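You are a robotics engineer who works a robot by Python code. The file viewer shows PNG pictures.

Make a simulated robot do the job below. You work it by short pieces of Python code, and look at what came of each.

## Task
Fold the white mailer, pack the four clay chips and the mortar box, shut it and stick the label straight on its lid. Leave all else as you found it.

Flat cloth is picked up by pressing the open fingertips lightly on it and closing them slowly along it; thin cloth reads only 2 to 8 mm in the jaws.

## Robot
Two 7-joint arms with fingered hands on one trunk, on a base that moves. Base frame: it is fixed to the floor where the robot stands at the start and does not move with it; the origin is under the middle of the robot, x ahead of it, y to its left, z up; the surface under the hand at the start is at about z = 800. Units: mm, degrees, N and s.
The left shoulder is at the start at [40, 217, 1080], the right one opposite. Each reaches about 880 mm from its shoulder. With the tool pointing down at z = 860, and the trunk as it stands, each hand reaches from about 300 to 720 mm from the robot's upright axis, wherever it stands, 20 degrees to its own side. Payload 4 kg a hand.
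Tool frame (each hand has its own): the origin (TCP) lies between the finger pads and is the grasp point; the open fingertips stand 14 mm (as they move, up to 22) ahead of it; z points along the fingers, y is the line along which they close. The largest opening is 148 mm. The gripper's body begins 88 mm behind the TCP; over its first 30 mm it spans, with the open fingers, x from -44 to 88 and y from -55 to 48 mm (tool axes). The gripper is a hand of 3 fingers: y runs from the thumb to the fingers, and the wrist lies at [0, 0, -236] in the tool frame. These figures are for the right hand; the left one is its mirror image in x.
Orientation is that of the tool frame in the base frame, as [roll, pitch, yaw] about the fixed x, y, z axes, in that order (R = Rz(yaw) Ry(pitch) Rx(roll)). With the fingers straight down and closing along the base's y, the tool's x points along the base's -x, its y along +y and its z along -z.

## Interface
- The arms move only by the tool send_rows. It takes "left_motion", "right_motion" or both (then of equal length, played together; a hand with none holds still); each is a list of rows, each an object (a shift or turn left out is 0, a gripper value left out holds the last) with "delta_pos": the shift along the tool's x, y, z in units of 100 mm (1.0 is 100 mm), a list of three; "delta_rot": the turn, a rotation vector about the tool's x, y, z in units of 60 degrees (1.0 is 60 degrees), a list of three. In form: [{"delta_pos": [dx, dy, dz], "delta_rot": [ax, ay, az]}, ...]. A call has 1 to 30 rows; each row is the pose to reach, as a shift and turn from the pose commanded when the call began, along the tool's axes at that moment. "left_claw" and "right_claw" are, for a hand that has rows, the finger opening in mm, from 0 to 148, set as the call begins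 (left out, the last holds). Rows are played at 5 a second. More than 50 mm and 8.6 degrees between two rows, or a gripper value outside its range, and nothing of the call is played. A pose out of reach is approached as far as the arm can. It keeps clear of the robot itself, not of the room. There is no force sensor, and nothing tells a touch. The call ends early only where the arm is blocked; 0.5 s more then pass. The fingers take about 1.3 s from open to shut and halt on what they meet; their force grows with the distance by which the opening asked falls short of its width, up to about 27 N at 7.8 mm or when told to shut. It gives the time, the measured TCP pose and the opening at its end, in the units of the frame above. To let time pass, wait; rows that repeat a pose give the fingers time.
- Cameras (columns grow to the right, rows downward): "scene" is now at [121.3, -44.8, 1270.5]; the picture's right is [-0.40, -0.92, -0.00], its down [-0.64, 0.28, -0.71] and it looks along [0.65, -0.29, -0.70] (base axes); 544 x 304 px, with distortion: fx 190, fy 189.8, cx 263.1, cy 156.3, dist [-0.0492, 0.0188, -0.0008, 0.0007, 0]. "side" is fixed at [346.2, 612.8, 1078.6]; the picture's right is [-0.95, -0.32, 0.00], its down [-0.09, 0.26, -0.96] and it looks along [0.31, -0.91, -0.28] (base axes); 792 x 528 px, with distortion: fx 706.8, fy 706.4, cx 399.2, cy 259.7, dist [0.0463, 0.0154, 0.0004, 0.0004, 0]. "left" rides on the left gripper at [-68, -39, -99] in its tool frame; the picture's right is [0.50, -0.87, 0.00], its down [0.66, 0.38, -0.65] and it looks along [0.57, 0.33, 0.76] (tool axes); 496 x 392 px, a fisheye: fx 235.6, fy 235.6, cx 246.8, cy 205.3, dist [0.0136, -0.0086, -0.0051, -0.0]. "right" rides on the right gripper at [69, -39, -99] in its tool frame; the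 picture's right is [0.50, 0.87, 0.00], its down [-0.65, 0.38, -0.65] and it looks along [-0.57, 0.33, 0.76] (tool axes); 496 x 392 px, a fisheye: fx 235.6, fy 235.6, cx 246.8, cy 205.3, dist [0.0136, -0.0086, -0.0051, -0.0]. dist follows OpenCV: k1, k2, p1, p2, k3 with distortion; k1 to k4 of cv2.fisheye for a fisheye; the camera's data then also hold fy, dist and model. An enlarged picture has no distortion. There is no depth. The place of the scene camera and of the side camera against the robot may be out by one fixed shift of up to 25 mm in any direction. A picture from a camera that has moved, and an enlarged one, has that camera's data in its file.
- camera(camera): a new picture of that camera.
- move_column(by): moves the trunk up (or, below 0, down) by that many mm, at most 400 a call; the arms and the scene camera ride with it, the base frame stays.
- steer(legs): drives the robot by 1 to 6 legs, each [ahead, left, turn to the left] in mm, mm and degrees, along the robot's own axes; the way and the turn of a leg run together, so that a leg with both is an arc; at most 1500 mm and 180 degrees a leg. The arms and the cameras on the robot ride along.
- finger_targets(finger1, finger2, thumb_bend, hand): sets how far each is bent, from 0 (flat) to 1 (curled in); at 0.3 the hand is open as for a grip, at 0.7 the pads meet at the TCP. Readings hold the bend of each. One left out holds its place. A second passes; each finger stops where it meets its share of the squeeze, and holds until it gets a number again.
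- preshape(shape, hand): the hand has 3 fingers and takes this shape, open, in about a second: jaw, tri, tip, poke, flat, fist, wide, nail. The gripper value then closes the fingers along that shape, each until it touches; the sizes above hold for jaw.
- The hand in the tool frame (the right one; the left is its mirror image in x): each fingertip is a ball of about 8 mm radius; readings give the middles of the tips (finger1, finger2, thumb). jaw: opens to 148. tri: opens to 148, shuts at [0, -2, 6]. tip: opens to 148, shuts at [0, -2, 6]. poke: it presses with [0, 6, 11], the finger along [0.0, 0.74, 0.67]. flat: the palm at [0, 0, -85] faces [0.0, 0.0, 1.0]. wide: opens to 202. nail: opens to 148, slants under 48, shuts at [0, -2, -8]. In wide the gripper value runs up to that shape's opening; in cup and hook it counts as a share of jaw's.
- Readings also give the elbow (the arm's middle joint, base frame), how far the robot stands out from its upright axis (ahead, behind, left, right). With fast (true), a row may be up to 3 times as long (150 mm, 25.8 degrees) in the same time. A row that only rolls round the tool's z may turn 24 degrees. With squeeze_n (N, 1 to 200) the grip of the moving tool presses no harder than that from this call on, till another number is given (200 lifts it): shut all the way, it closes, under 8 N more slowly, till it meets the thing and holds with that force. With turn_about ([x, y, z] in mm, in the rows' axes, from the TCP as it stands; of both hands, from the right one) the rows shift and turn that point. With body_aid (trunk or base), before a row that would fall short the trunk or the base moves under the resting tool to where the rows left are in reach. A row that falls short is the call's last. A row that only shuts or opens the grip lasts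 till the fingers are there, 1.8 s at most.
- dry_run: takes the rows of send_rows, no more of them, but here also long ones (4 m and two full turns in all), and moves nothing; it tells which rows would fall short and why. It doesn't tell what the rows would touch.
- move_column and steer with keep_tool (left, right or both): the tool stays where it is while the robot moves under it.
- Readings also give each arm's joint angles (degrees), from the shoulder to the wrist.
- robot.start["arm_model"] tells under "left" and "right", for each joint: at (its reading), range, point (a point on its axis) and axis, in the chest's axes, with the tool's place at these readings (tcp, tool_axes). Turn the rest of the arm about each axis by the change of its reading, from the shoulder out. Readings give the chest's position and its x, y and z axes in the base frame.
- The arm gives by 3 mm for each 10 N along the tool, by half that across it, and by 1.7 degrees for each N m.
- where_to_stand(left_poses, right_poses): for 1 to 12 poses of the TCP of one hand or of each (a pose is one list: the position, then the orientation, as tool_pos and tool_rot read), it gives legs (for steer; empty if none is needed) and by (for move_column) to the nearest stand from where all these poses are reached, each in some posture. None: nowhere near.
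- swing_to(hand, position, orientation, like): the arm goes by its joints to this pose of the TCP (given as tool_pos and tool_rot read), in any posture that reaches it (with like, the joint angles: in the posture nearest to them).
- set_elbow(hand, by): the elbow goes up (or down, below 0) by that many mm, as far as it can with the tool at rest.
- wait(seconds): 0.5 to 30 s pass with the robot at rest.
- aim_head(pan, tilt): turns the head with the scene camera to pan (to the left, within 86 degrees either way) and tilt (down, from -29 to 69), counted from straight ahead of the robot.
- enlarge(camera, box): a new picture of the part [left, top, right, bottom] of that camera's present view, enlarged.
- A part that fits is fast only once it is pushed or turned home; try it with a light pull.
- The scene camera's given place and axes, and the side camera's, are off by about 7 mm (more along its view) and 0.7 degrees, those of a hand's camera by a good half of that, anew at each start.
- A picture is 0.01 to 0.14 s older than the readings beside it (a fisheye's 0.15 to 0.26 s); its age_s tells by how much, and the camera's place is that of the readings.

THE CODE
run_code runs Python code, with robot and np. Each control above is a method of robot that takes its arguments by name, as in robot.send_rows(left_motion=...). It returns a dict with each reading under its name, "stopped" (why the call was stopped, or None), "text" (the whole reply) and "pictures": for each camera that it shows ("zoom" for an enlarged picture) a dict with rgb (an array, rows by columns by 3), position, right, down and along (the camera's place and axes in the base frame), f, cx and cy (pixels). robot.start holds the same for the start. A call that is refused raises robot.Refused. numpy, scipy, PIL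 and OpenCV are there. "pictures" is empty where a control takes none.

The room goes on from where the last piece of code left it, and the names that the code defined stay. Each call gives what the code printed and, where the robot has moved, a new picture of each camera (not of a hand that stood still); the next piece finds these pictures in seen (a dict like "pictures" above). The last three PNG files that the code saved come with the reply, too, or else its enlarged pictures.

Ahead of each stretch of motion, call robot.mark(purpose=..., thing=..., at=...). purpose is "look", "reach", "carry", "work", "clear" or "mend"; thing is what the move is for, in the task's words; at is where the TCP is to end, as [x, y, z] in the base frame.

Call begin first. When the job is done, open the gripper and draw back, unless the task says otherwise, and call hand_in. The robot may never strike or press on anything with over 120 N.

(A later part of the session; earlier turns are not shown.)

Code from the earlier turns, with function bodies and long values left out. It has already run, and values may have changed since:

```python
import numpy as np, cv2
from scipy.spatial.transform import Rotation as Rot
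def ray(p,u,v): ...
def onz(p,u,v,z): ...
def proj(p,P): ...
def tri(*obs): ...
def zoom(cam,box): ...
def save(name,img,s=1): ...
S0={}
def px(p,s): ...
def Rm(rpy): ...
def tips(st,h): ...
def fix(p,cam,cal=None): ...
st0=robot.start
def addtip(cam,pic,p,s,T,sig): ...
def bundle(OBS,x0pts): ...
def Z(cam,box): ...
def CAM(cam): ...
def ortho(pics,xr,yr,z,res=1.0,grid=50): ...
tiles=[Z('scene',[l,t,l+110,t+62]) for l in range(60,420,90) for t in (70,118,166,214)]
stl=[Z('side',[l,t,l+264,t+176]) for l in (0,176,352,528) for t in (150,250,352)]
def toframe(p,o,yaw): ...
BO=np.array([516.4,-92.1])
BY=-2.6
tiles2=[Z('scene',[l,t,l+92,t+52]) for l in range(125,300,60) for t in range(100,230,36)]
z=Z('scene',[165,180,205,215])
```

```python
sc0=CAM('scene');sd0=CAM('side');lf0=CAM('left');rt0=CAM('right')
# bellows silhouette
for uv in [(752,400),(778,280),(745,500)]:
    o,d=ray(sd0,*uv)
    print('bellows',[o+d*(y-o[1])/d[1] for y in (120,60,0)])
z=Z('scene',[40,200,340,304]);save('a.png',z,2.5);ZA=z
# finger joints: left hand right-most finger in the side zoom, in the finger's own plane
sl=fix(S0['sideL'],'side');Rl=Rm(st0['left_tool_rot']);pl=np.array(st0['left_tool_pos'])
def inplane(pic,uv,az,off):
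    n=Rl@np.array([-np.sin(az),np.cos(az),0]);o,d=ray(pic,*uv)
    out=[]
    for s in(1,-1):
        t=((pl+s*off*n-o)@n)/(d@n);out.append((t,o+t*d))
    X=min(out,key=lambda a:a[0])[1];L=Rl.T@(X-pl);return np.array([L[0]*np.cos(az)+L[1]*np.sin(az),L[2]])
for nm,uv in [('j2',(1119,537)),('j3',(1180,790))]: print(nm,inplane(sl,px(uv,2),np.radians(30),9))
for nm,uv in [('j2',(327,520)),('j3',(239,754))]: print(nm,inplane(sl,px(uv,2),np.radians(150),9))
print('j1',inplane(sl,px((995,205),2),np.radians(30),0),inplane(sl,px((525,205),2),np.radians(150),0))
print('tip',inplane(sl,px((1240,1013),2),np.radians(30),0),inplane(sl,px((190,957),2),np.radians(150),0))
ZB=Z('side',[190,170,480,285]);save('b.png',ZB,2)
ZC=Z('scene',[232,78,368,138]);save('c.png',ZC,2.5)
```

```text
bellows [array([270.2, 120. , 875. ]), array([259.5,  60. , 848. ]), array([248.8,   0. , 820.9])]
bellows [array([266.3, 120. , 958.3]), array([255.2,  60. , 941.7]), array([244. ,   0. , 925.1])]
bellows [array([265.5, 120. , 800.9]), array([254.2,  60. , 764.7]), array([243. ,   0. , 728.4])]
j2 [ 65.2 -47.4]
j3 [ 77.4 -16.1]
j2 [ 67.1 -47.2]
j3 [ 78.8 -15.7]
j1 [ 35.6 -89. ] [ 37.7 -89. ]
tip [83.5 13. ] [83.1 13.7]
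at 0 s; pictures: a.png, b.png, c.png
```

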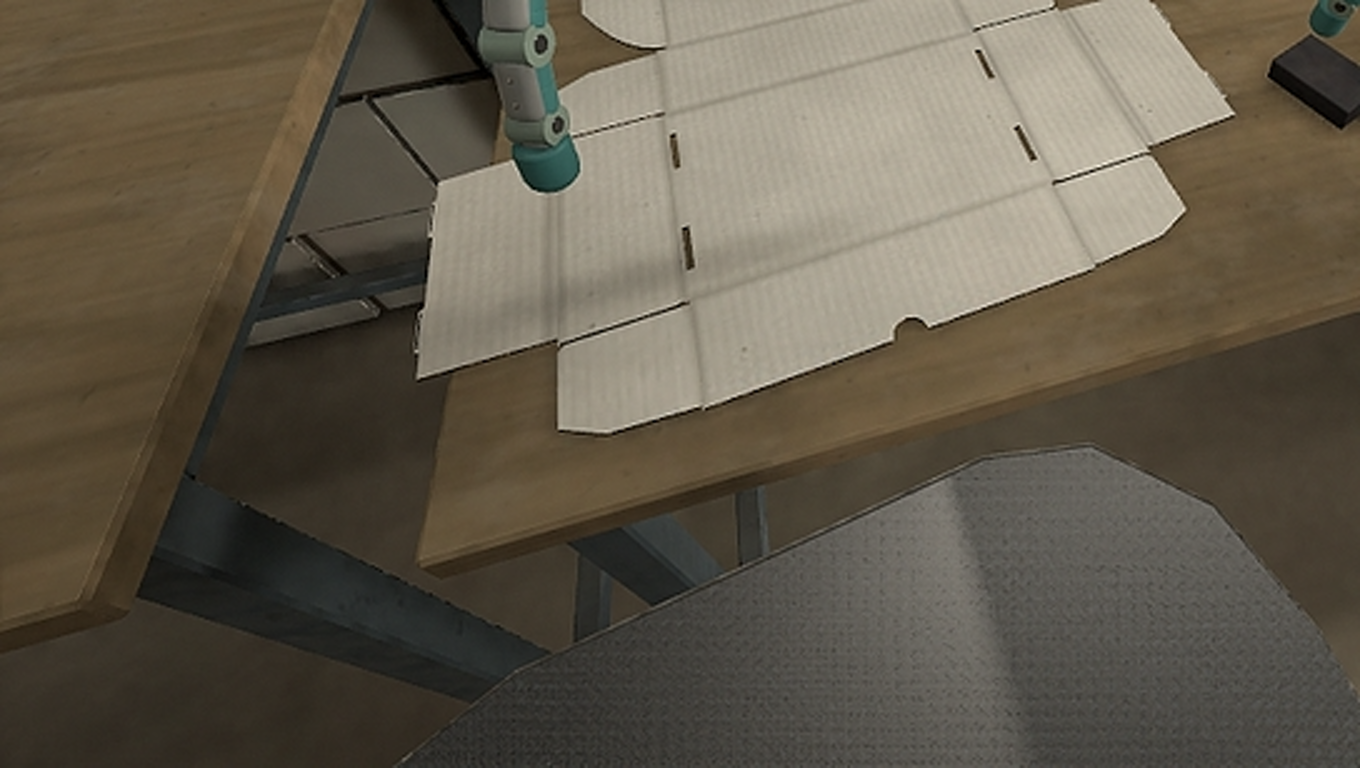

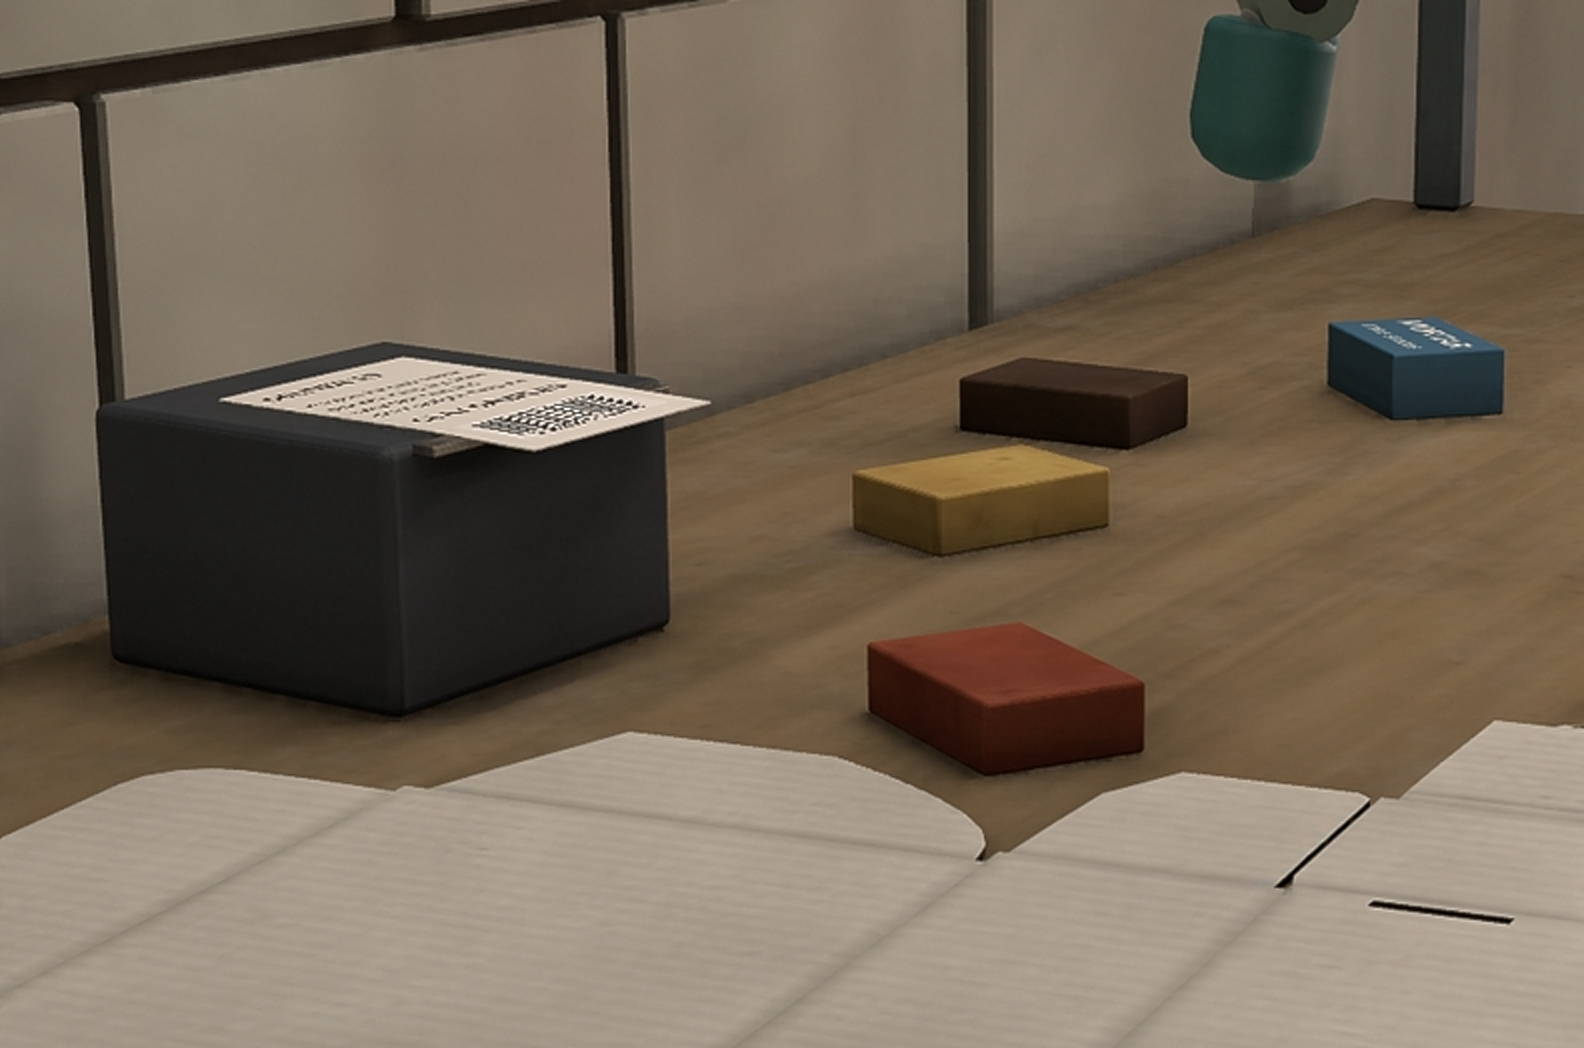

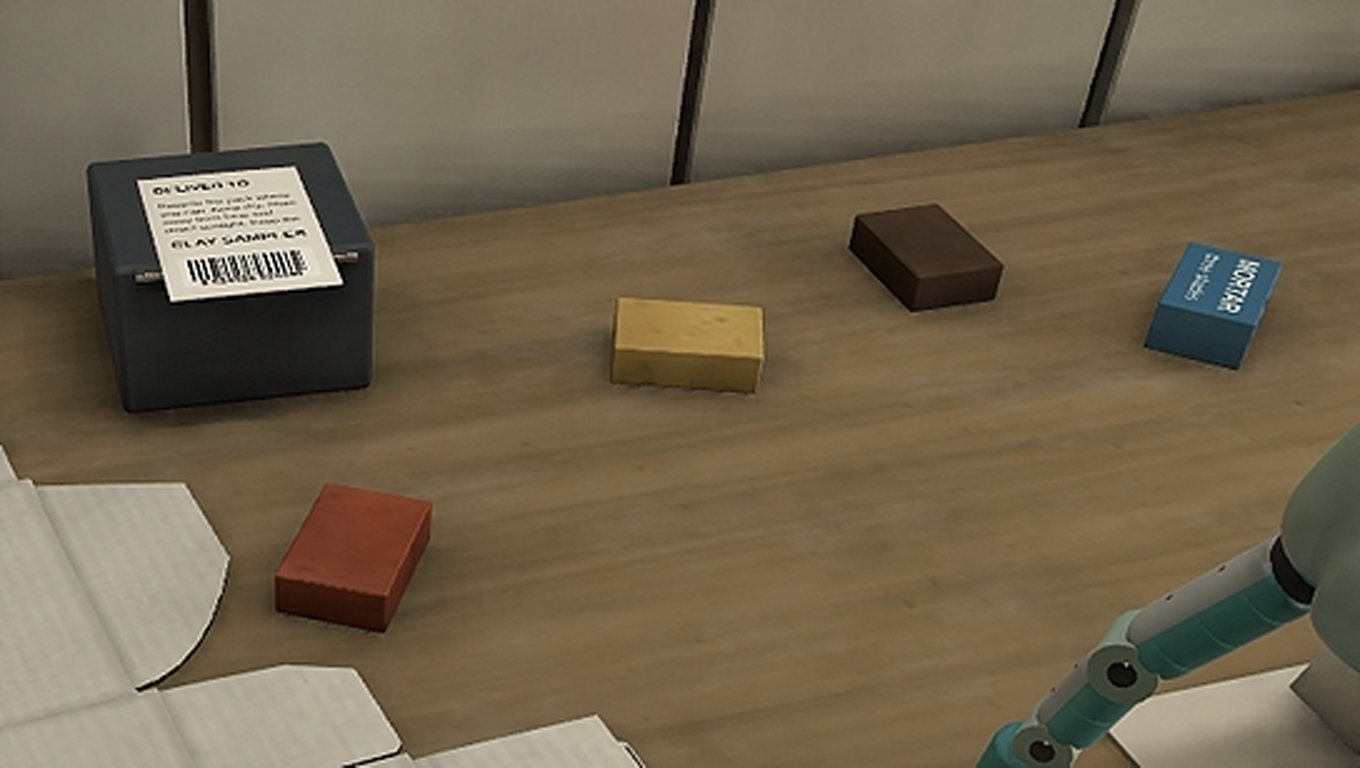

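```python
def T2(a,b): 
    X,e=tri((ZC,*px(a,2.5)),(ZB,*px(b,2)));return X,round(e[0],1)
pts={'label':[((137,180),(220,400)),((297,167),(404,357)),((343,284),(711,402)),((170,301),(530,451))],
'disp_bottom':[((127,411),(402,715)),((371,384),(669,628))],
'red':[((326,485),(868,644)),((431,502),(1023,624)),((387,597),(1144,683)),((276,576),(984,703))],
'yellow':[((617,298),(853,470)),((763,306),(1030,446)),((764,359),(1108,467)),((613,351),(940,499))],
'brown':[((854,213),(961,376)),((937,204),(1018,358)),((1003,266),(1187,375)),((918,280),(1130,397))],
'mortar':[((1190,243),(1329,322)),((1281,261),(1439,319)),((1255,324),(1503,350)),((1160,304),(1392,356))]}
OBJ={}
for n,l in pts.items():
    r=[T2(*q) for q in l];Q=np.array([a for a,e in r]);OBJ[n]=Q
    print(n,Q.tolist() if 0 else np.round(Q,1).tolist(),[e for a,e in r],'c',Q.mean(0),[round(np.linalg.norm(Q[i]-Q[i-1]),1) for i in range(len(Q))])
print('other table corner',tri((ZA,*px((130,611),2.5)),(lf0,*px((333,595),2.5))))
print('table corner',tri((ZA,*px((418,560),2.5)),(lf0,*px((458,499),2.5))))
# other table's top edge
for uv in [(85,595),(230,200),(300,10)]:
    print([onz(ZA,*px(uv,2.5),z) for z in (820,850,880,910)])
for uv in [(0,333),(240,403),(510,482),(690,527)]:
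    print([onz(sd0,*uv,z) for z in (820,850,880,910)])
```

```text
label [[930.6, -316.3, 874.7], [914.6, -391.1, 873.9], [804.0, -364.4, 873.9], [822.2, -291.0, 873.4]] [0.4, 0.1, 0.1, 0.2] c [ 867.8 -340.7  874. ] [np.float64(111.4), np.float64(76.5), np.float64(113.8), np.float64(75.6)]
disp_bottom [[857.0, -278.8, 801.7], [833.3, -393.7, 799.9]] [0.6, 1.2] c [ 845.2 -336.3  800.8] [np.float64(117.3), np.float64(117.3)]
red [[742.6, -328.7, 818.8], [711.4, -363.6, 819.2], [661.1, -318.8, 818.8], [692.0, -283.7, 819.4]] [0.3, 0.3, 0.1, 0.5] c [ 701.8 -323.7  819. ] [np.float64(67.8), np.float64(46.7), np.float64(67.4), np.float64(46.7)]
yellow [[828.0, -522.8, 819.6], [790.0, -581.9, 819.6], [753.1, -557.7, 818.8], [787.8, -496.9, 818.7]] [0.1, 1.3, 0.7, 0.4] c [ 789.7 -539.8  819.2] [np.float64(47.8), np.float64(70.3), np.float64(44.2), np.float64(69.9)]
brown [[851.1, -677.7, 820.5], [847.5, -728.1, 817.6], [777.5, -715.0, 818.9], [783.1, -667.5, 819.2]] [0.5, 0.2, 0.0, 0.2] c [ 814.8 -697.1  819.1] [np.float64(68.8), np.float64(50.6), np.float64(71.2), np.float64(47.8)]
mortar [[750.5, -807.6, 824.3], [714.5, -832.5, 824.9], [676.0, -779.7, 823.9], [711.0, -753.8, 823.3]] [0.0, 1.4, 0.4, 0.4] c [ 713.  -793.4  824.1] [np.float64(66.7), np.float64(43.8), np.float64(65.3), np.float64(43.5)]
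other table corner (array([360.2, 276.6, 852.9]), [6.007102537865385, 6.007102537865267])
table corner (array([351.6, 180.3, 799.8]), [1.4632980418965322, 1.4632980418964647])
[array([390.5, 315.4, 820. ]), array([373.2, 291.5, 850. ]), array([355.8, 267.6, 880. ]), array([338.5, 243.8, 910. ])]
[array([627.2, 296.5, 820. ]), array([594.3, 273.9, 850. ]), array([561.5, 251.2, 880. ]), array([528.6, 228.6, 910. ])]
[array([823.9, 280.6, 820. ]), array([778.1, 259. , 850. ]), array([732.4, 237.4, 880. ]), array([686.6, 215.8, 910. ])]
[array([944.6,  92.2, 820. ]), array([879.5, 148.4, 850. ]), array([814.5, 204.6, 880. ]), array([749.4, 260.8, 910. ])]
[array([641.9, 146.5, 820. ]), array([610.3, 196.7, 850. ]), array([578.7, 246.9, 880. ]), array([547.1, 297.1, 910. ])]
[array([415.4, 184.2, 820. ]), array([408.8, 230.3, 850. ]), array([402.2, 276.3, 880. ]), array([395.7, 322.3, 910. ])]
[array([305.8, 193.1, 820. ]), array([311.4, 238.1, 850. ]), array([316.9, 283.2, 880. ]), array([322.4, 328.2, 910. ])]
at 0 s; pictures: none, as the robot has not moved
```

```python
from scipy.spatial.transform import Slerp
from scipy.interpolate import PchipInterpolator
ST=robot.start
CMD={h:(np.array(ST[h+'_tool_pos'],float),Rm(ST[h+'_tool_rot'])) for h in('left','right')}
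def rv(ax,deg): 
    ax=np.array(ax,float);return Rot.from_rotvec(ax/np.linalg.norm(ax)*np.radians(deg)).as_matrix()
def ang(R): return np.degrees(Rot.from_matrix(R).magnitude())
def rpy(R): return Rot.from_matrix(R).as_euler('xyz',degrees=True)
def meas(h,st=None):
    st=st or ST; return np.array(st[h+'_tool_pos'],float),Rm(st[h+'_tool_rot'])
def sync(*hs):
    for h in hs: CMD[h]=meas(h)
def path(start,wps,step=35,astep=7.0,n=None,smooth=True,ease=True):
    """rows through waypoints (pos,R); flowing"""
    W=[start]+list(wps);P=np.array([w[0] for w in W],float);Rs=Rot.from_matrix(np.array([w[1] for w in W]))
    c=[max(np.linalg.norm(P[i+1]-P[i])/step,ang(W[i][1].T@W[i+1][1])/astep,1e-3) for i in range(len(W)-1)]
    t=np.concatenate([[0],np.cumsum(c)]);f=PchipInterpolator(t,P) if smooth and len(W)>2 else (lambda s:np.stack([np.interp(s,t,P[:,k]) for k in range(3)],-1))
    sl=Slerp(t,Rs);N=n or max(1,int(np.ceil(t[-1]*(1.15 if ease else 1))))
    while True:
        s=np.arange(1,N+1)/N
        if ease and N>3: s=s-0.35*np.sin(2*np.pi*s)/(2*np.pi)
        s=np.clip(s*t[-1],0,t[-1]);out=list(zip(f(s),sl(s).as_matrix()))
        A=[start]+out
        if all(np.linalg.norm(A[i+1][0]-A[i][0])<48 and ang(A[i][1].T@A[i+1][1])<8.3 for i in range(N)) : return out
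        N+=1
def rows(base,poses):
    p0,R0=base
    return [{'delta_pos':(R0.T@(np.array(p)-p0)/100).tolist(),'delta_rot':(np.degrees(Rot.from_matrix(R0.T@R).as_rotvec())/60).tolist()} for p,R in poses]
def upd(r):
    global ST
    ST={**ST,**{k:v for k,v in r.items() if k!='pictures'}};return r
def show(hs=('left','right')):
    for h in hs:
        p,R=meas(h);print(h,'pos',p,'err',p-CMD[h][0],'aerr %.1f'%ang(R.T@CMD[h][1]),'open',ST[h+'_opening'],'q',ST[h+'_joint angles'],'\n   tips(box)',np.round(tob(tips(ST,h)),1).tolist())
def go(left=None,right=None,lc=None,rc=None,quiet=False,**kw):
    n=max(len(left or []),len(right or []))
    if left: left=list(left)+[left[-1]]*(n-len(left))
    if right: right=list(right)+[right[-1]]*(n-len(right))
    k=int(np.ceil(n/30));m=int(np.ceil(n/k))
    for i in range(0,n,m):
        a=dict(kw)
        if left: a['left_motion']=rows(CMD['left'],left[i:i+m])
        if right: a['right_motion']=rows(CMD['right'],right[i:i+m])
        if i==0 and lc is not None: a['left_claw']=lc
        if i==0 and rc is not None: a['right_claw']=rc
        r=upd(robot.send_rows(**a))
        if left: CMD['left']=(np.array(left[i:i+m][-1][0],float),left[i:i+m][-1][1])
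        if right: CMD['right']=(np.array(right[i:i+m][-1][0],float),right[i:i+m][-1][1])
        if r['stopped'] or 'short' in r['text']:
            print('STOP',r['stopped'],r['text']);show();raise RuntimeError('stopped')
    if not quiet: print('t',ST['t']);show([h for h,x in(('left',left),('right',right)) if x])
    return r
def dry(left=None,right=None):
    n=max(len(left or []),len(right or []));a={}
    if left: left=list(left)+[left[-1]]*(n-len(left))
    if right: right=list(right)+[right[-1]]*(n-len(right))
    idx=np.unique(np.round(np.linspace(0,n-1,min(n,30))).astype(int))
    if left: a['left_motion']=rows(CMD['left'],[left[i] for i in idx])
    if right: a['right_motion']=rows(CMD['right'],[right[i] for i in idx])
    r=robot.dry_run(**a);print(r['text']);return r
TZ=800.5
BOX={'o':np.array([516.4,-92.1,TZ]),'yaw':-2.6}
def RB(): return Rm([0,0,BOX['yaw']])
def tow(p): return np.array(p,float)@RB().T+BOX['o']
def tob(p): return (np.array(p,float)-BOX['o'])@RB()
FAZ={'left':{0:150,1:30,2:-90},'right':{0:30,1:150,2:-90}}
def ori(h,f,az,tilt=0,side=0):
    """tool down, finger f at azimuth az (box frame); tilt>0 leans the wrist toward that azimuth; side leans it toward az+90"""
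    R0=Rm([180,0,180]);a=np.radians(FAZ[h][f]);d=R0@np.array([np.cos(a),np.sin(a),0])
    R=rv([0,0,1],az-np.degrees(np.arctan2(d[1],d[0])))@R0
    e=np.array([np.cos(np.radians(az)),np.sin(np.radians(az)),0]);n=np.cross([0,0,1],e)
    return RB()@rv(-e,side)@rv(n,tilt)@R
def attip(pb,R,off): return (tow(pb)-R@np.array(off,float),R)
Rr=ori('right',1,90);Rl_=ori('left',1,180,15)
print(rpy(Rr),rpy(Rl_))
pr=path(CMD['right'],[(tow([-40,-160,125]),rv([0,0,1],-20)@Rr),(tow([15,-45,40]),Rr)])
pl=path(CMD['left'],[attip([-172,80,40],Rl_,[24,14,5])])
print(len(pr),len(pl))
r=dry(pl,pr);print(r.keys())
```

```text
[-180.     0.  -122.6] [-172.4   13.  -151.7]
13 7
every row is in reach
left fingertips at the last pose, as now bent (base frame): [[417.0, 64.0, 859.0], [295.0, -1.0, 827.0], [410.0, -78.0, 859.0]]
right fingertips at the last pose, as now bent (base frame): [[455.0, -175.0, 835.0], [532.0, -55.0, 835.0], [597.0, -181.0, 835.0]]
dict_keys(['stopped', 'text', 'every row is in reach', 'left fingertips at the last pose, as now bent (base frame)', 'right fingertips at the last pose, as now bent (base frame)', 'pictures'])
at 0 s; pictures: scene, side
```

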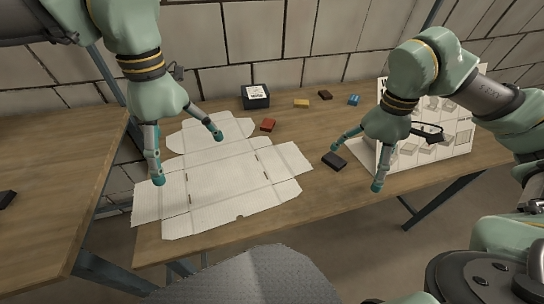

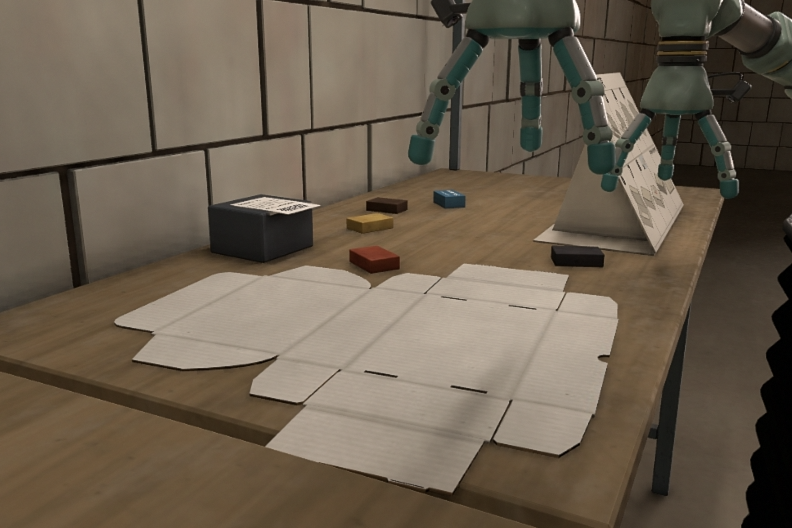

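```python
robot.mark(purpose='reach',thing='white mailer (floor and front wall)',at=pl[-1][0].tolist())
r=upd(robot.preshape(shape='nail',hand='left'));print(r['text'])
pl=path(CMD['left'],[attip([-172,80,35],Rl_,[24,14,5])],n=13)
r=go(pl,pr,lc=30,rc=54);print(r['text'])
```

```text
t: 0.9
left_tool_pos: [452.8, -3.2, 1019.0]
left_tool_rot: [179.9, -0.1, -179.9]
left_opening: 147.9
left_shape: nail
left_bend: [0.3, 0.3, 0.3]
left_fingertips: [[-71.5, 41.4, 5.4], [70.5, 41.0, 6.4], [-0.3, -82.5, 5.9]]
left_joint angles: [114.5, 12.3, -91.6, 91.5, -103.6, 113.9, -48.1]
left_elbow: [369.5, 265.2, 1228.9]
right_tool_pos: [314.9, -416.2, 935.8]
right_tool_rot: [179.9, -0.1, 180.0]
right_opening: 148.2
right_shape: jaw
right_bend: [0.3, 0.3, 0.3]
right_fingertips: [[70.8, 40.7, 5.8], [-71.7, 41.0, 6.6], [0.2, -82.0, 5.9]]
right_joint angles: [60.5, 82.5, -37.1, 127.3, -135.2, 144.0, 78.2]
right_elbow: [110.3, -574.9, 1068.7]
trunk travel left (down, up): [-250.0, 256.0]
robot x, y, heading: [-5.5, -2.6, -0.1]
stands out: [547.0, 276.0, 320.0, 651.0]
chest position: [3.7, -2.8, 1080.0]
chest axes: [[1.0, 0.0, -0.0037], [0.0, 1.0, 0.0019], [0.0037, -0.0019, 1.0]]
head pan, tilt: [-23.7, 44.4]
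t 4.7
left pos [373.9  -5.1 848.7] err [0.2 0.6 1.2] aerr 0.3 open 30.4 q [96.9, 10.9, -97.2, 127.8, -135.8, 106.2, 21.2] 
   tips(box) [[-137.9, 100.6, 59.6], [-169.9, 80.1, 50.9], [-136.9, 60.4, 59.1]]
right pos [ 528.5 -136.4  840.4] err [-0.8  1.3 -0.1] aerr 0.2 open 53.2 q [81.5, 28.6, -76.5, 93.1, -140.6, 124.0, 52.2] 
   tips(box) [[-15.9, -61.3, 33.8], [14.7, -9.2, 33.9], [44.1, -61.2, 34.0]]
t: 4.7
left_tool_pos: [373.9, -5.1, 848.7]
left_tool_rot: [-172.6, 13.0, -151.9]
left_opening: 30.4
left_shape: nail
left_bend: [0.67, 0.67, 0.55]
left_fingertips: [[-19.6, 12.0, -8.8], [19.3, 10.7, -8.7], [-0.3, -23.3, -8.2]]
left_joint angles: [96.9, 10.9, -97.2, 127.8, -135.8, 106.2, 21.2]
left_elbow: [400.7, 255.1, 1117.9]
right_tool_pos: [528.5, -136.4, 840.4]
right_tool_rot: [-179.9, -0.2, -122.5]
right_opening: 53.2
right_shape: jaw
right_bend: [0.56, 0.56, 0.55]
right_fingertips: [[30.2, 17.2, 6.2], [-30.2, 16.7, 5.9], [0.2, -34.7, 6.0]]
right_joint angles: [81.5, 28.6, -76.5, 93.1, -140.6, 124.0, 52.2]
right_elbow: [369.0, -365.6, 1036.0]
left joints allow a turn about the tool's z of: [220.0, -180.0]
right joints allow a turn about the tool's z of: [130.0, -240.0]
trunk travel left (down, up): [-250.0, 256.0]
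robot x, y, heading: [-5.5, -2.6, -0.1]
stands out: [595.0, 276.0, 326.0, 439.0]
chest position: [6.4, -1.2, 1078.5]
chest axes: [[1.0, 0.0, -0.0048], [0.0, 1.0, 0.0007], [0.0048, -0.0007, 1.0]]
head pan, tilt: [-23.7, 44.4]
at 5 s; pictures: scene, right, left, side
```

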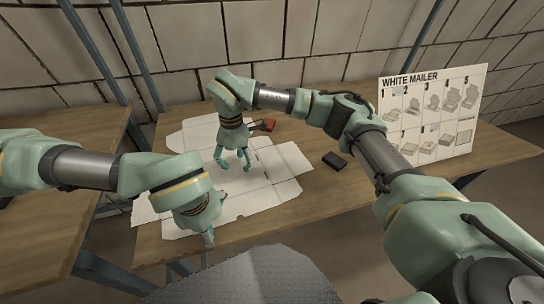

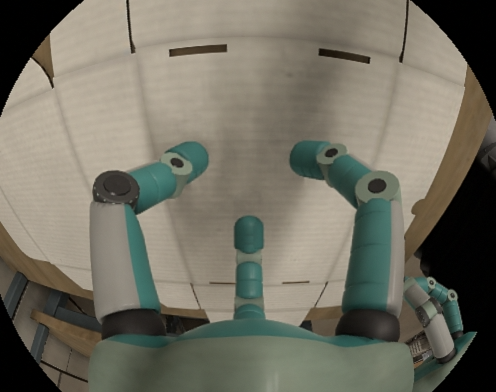

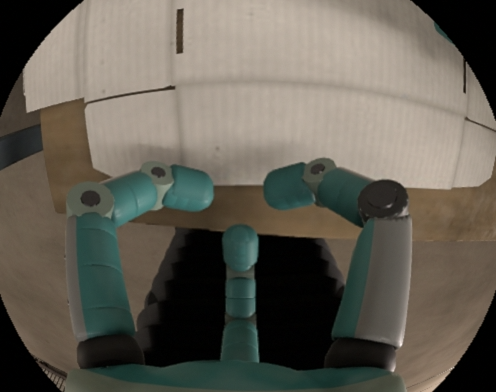

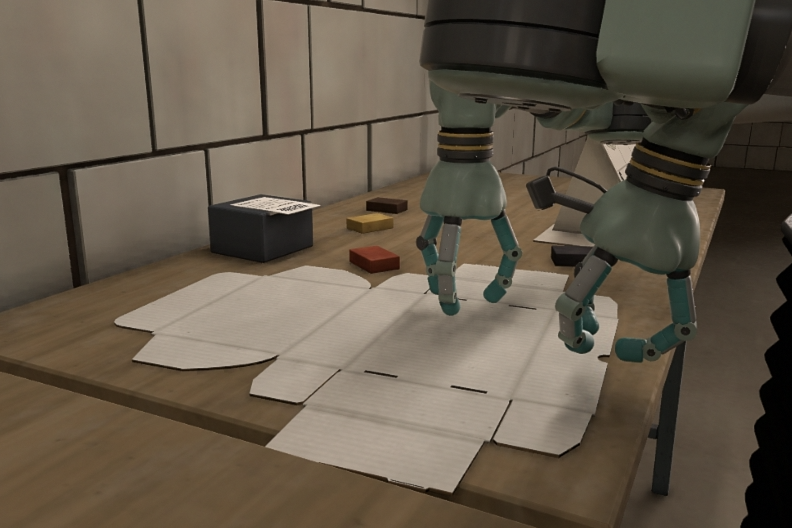

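```python
a=Z('scene',[375,62,440,125]);b=Z('scene',[428,58,492,122]);c=Z('scene',[392,112,482,172])
def fit(ims,w): return np.vstack([cv2.resize(i,(w,int(i.shape[0]*w/i.shape[1])),interpolation=cv2.INTER_CUBIC) for i in ims])
save('a.png',fit([a['rgb'],b['rgb']],1200))
ZN=Z('side',[545,240,715,375]);save('b.png',ZN,2)
ZL=Z('left',[170,140,320,290]);save('c.png',ZL,2)
```

```text
at 5 s; pictures: a.png, b.png, c.png
```

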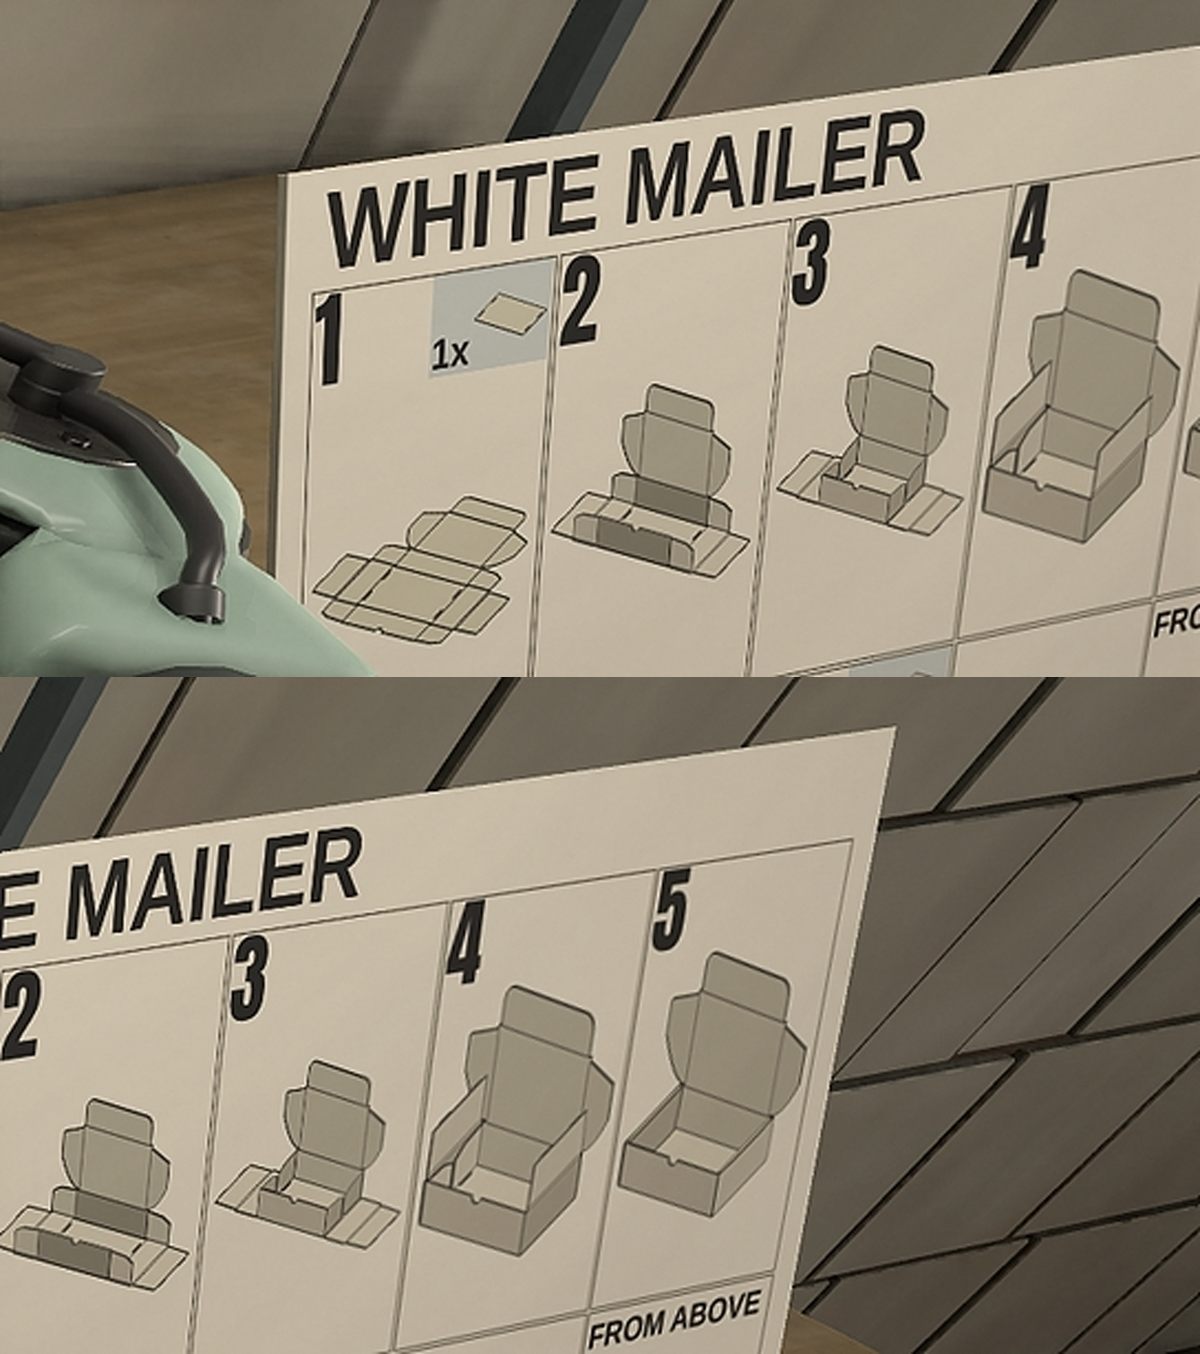

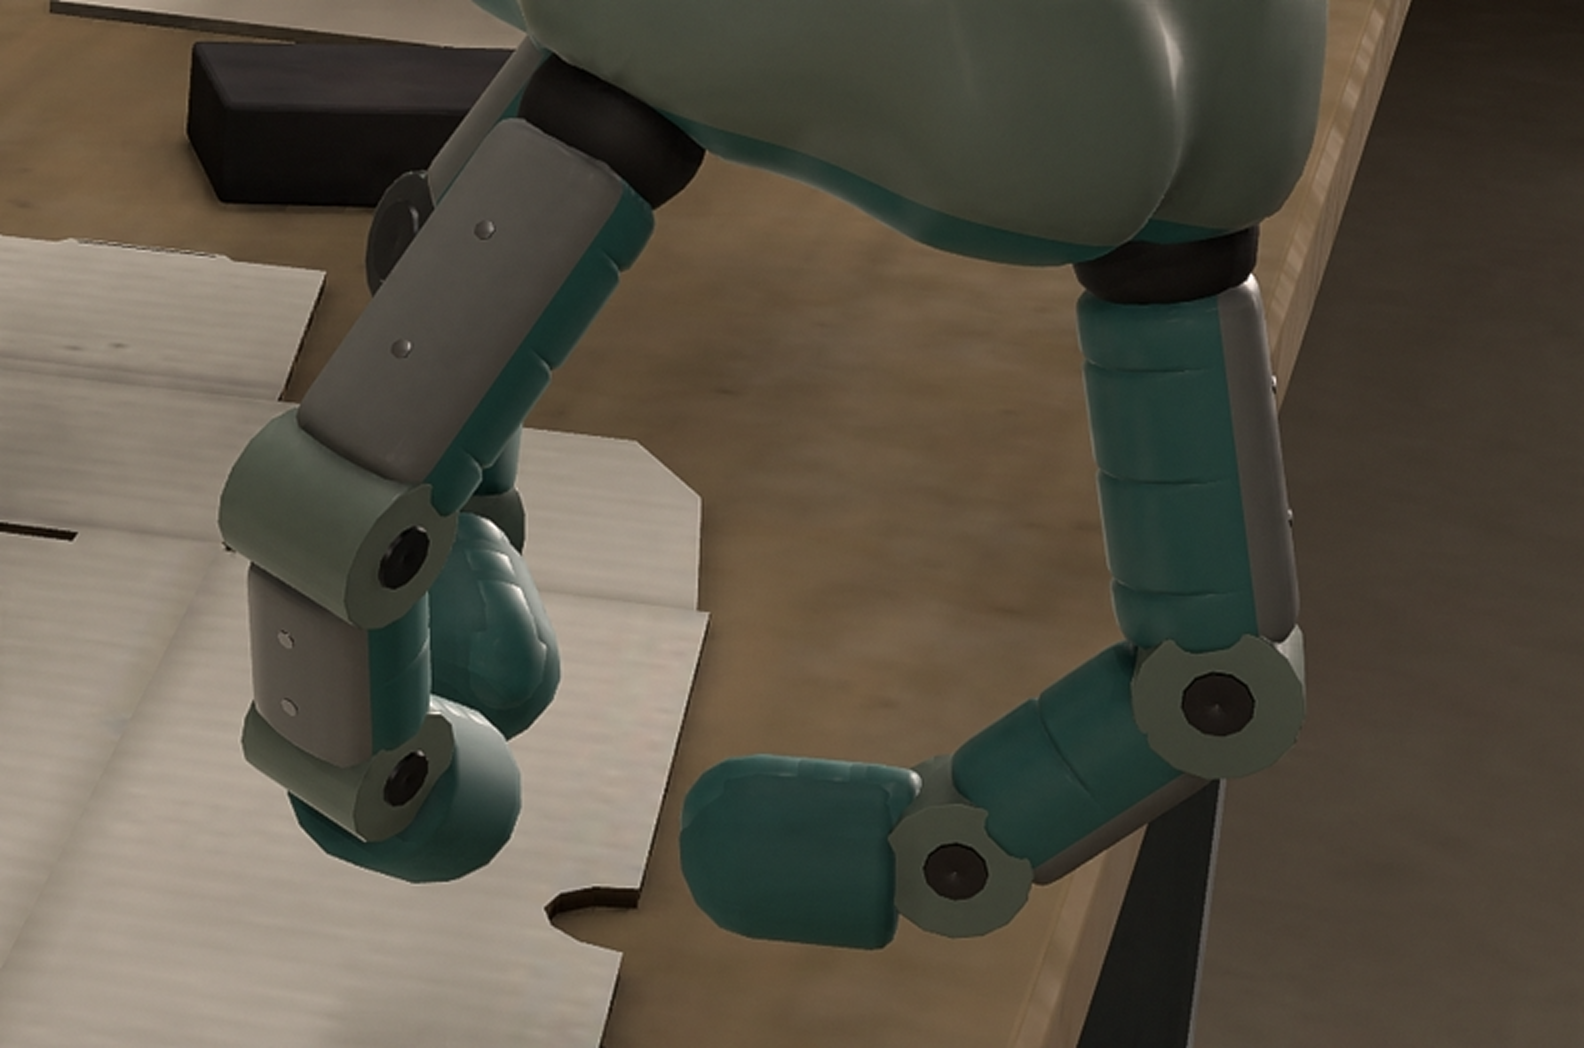

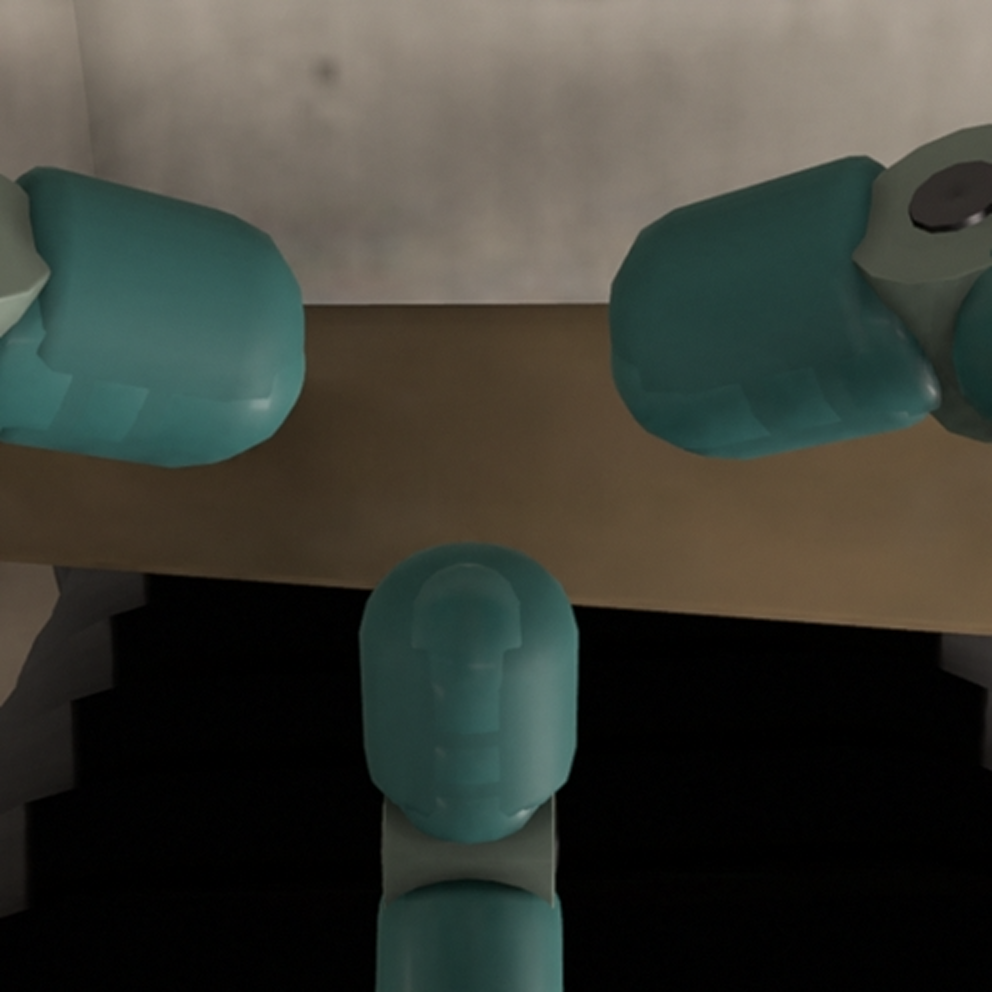

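```python
Rs=ori('left',1,180,7);offN=np.array([26,15,-8.6])
pl=path(CMD['left'],[attip([-168,80,16],Rs,offN),attip([-168,80,7.5],Rs,offN)],step=9)
pr=path(CMD['right'],[(tow([15,-45,13.0]),Rr)],n=len(pl))
robot.mark(purpose='reach',thing='white mailer (front wall edge)',at=pl[-1][0].tolist())
r=go(pl,pr,lc=44);print(ST['left_fingertips'],ST['right_fingertips'])
ZN=Z('side',[545,290,715,420]);save('b.png',ZN,2)
ZL=Z('left',[170,140,320,290]);save('c.png',ZL,1.5)
```

```text
t 6.4
left pos [381.2  -6.6 804.3] err [-1.8 -0.6  1.2] aerr 0.4 open 42.7 q [90.9, 12.6, -98.8, 120.1, -132.2, 101.4, 14.5] 
   tips(box) [[-125.9, 105.1, 13.7], [-169.8, 79.0, 7.3], [-124.9, 53.4, 13.5]]
right pos [ 528.8 -136.3  817.7] err [-0.5  1.4  4.2] aerr 0.2 open 54.2 q [78.8, 28.6, -76.7, 92.5, -141.4, 121.6, 52.8] 
   tips(box) [[-15.6, -61.2, 11.1], [15.0, -9.1, 11.3], [44.4, -61.1, 11.1]]
[[-25.2, 15.3, -8.1], [26.3, 14.8, -7.4], [-0.3, -30.0, -7.9]] [[30.2, 17.2, 6.2], [-30.2, 16.7, 5.9], [0.2, -34.7, 6.0]]
at 6 s; pictures: scene, right, left, side, b.png, c.png
```

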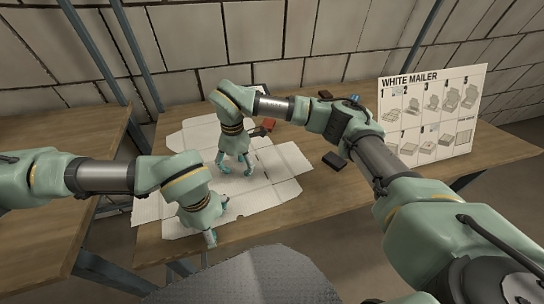

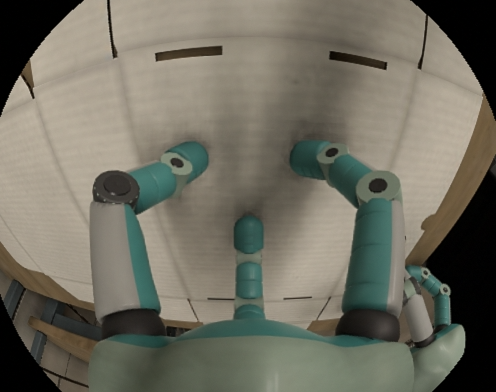

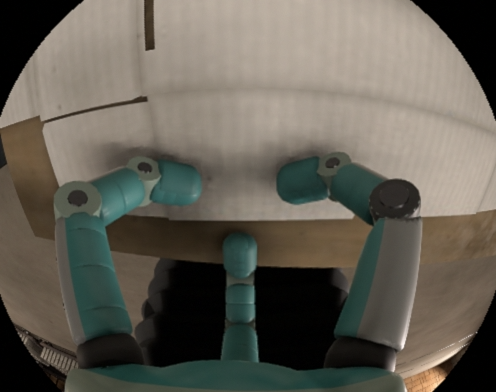

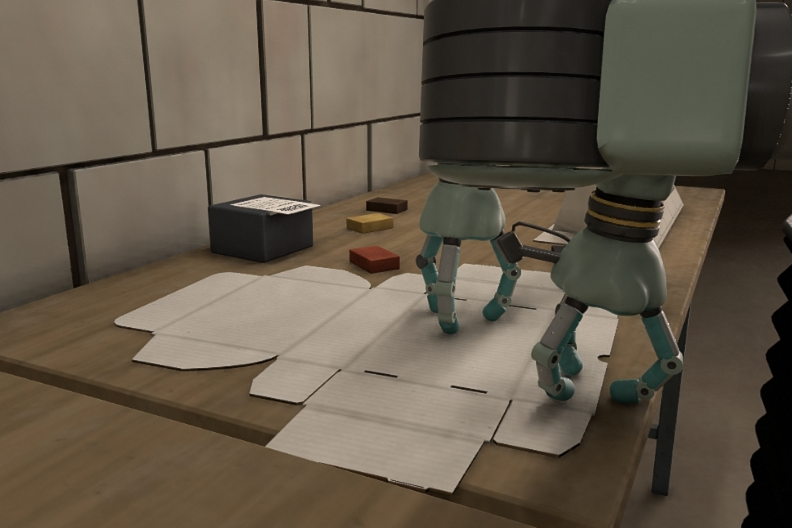

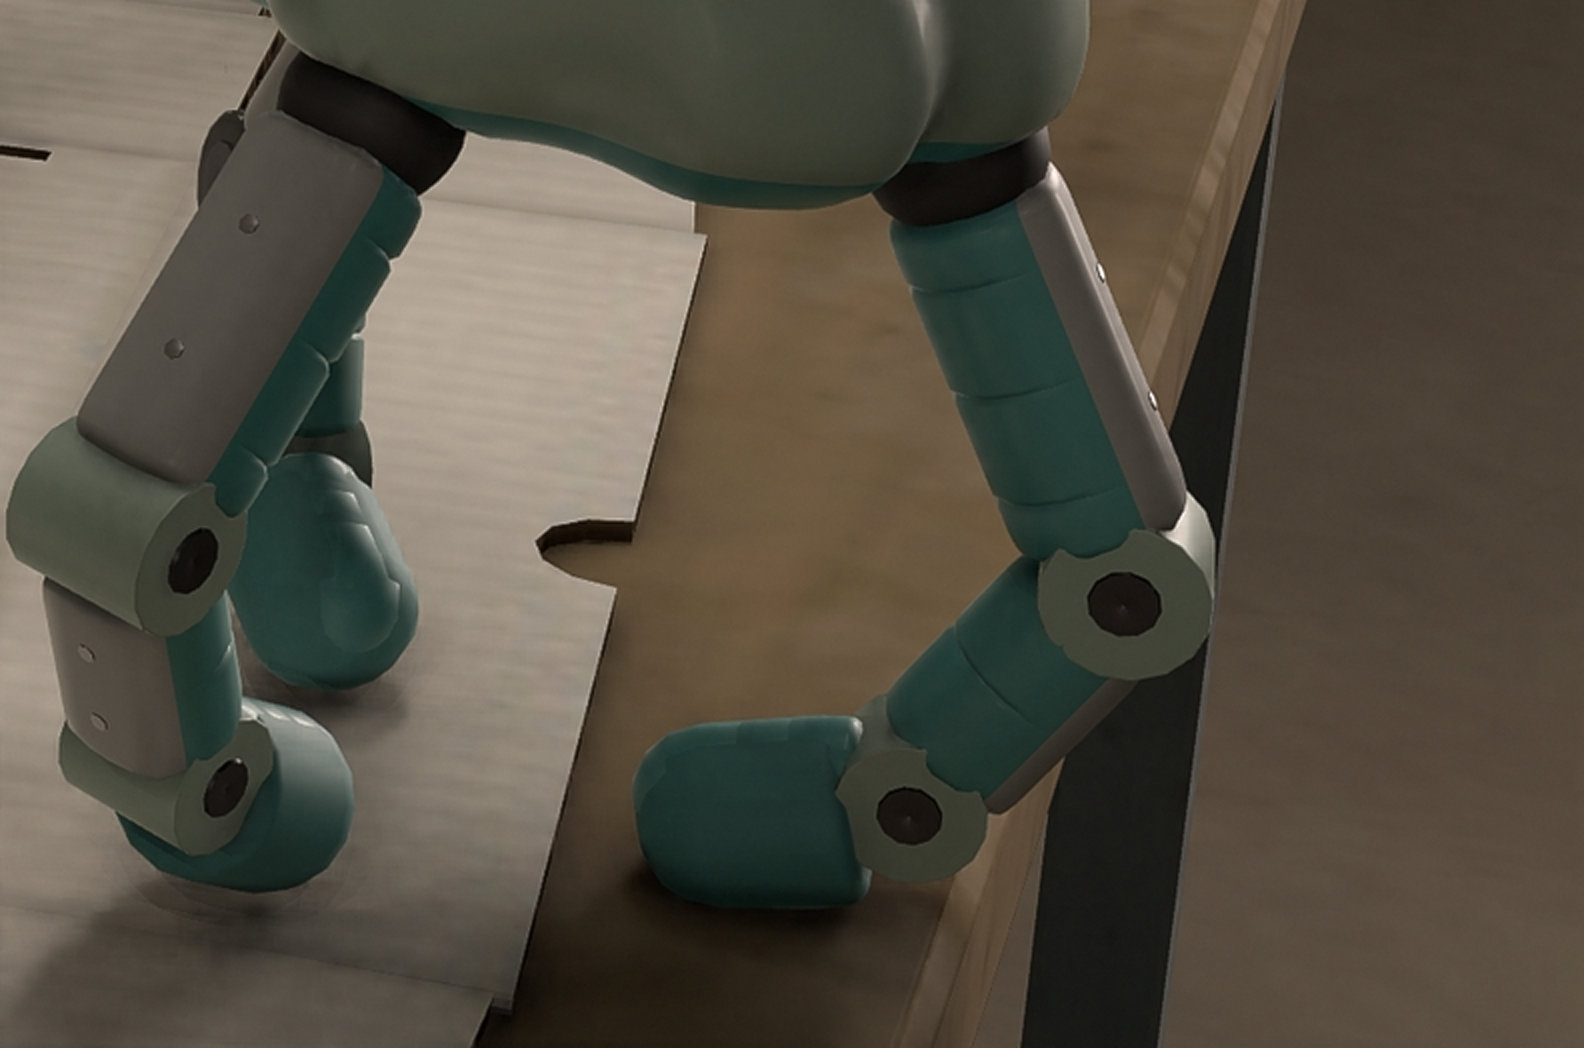

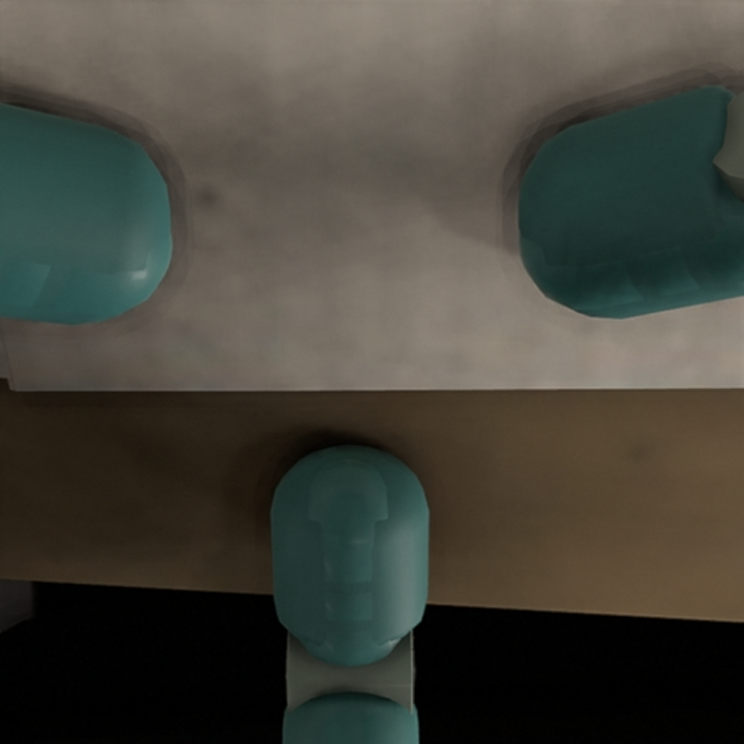

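```python
p0=CMD['left'][0]
d=lambda u,v,z: RB()@np.array([u,v,z],float)
pl=[(p0+d(1,0,-2),Rs),(p0+d(4,0,-2.2),Rs),(p0+d(7,0,-2.2),Rs),(p0+d(9.5,0,-2.2),Rs),(p0+d(11,0,-2.2),Rs)]
robot.mark(purpose='work',thing='white mailer (front wall)',at=pl[-1][0].tolist())
r=go(pl);print(ST['left_fingertips'],ST['left_bend']);show(['right'])
ZN=Z('side',[545,310,700,420]);save('b.png',ZN,2)
ZL=Z('left',[190,170,290,270]);save('c.png',ZL,1.5)
```

```text
t 8.0
left pos [392.3  -5.6 803.7] err [-1.7  0.8  2.8] aerr 0.1 open 43.4 q [90.9, 12.9, -99.0, 117.7, -131.4, 100.5, 12.1] 
   tips(box) [[-114.8, 106.6, 13.0], [-159.7, 80.4, 7.5], [-113.7, 54.9, 12.8]]
[[-25.2, 15.3, -8.1], [27.1, 15.2, -8.1], [-0.3, -30.0, -7.9]] [0.63, 0.61, 0.51]
right pos [ 528.9 -136.5  818. ] err [-0.4  1.2  4.5] aerr 0.2 open 54.3 q [78.9, 28.6, -76.7, 92.3, -141.4, 121.6, 52.7] 
   tips(box) [[-15.5, -61.4, 11.4], [15.1, -9.3, 11.5], [44.5, -61.3, 11.4]]
at 8 s; pictures: scene, left, side, b.png, c.png
```

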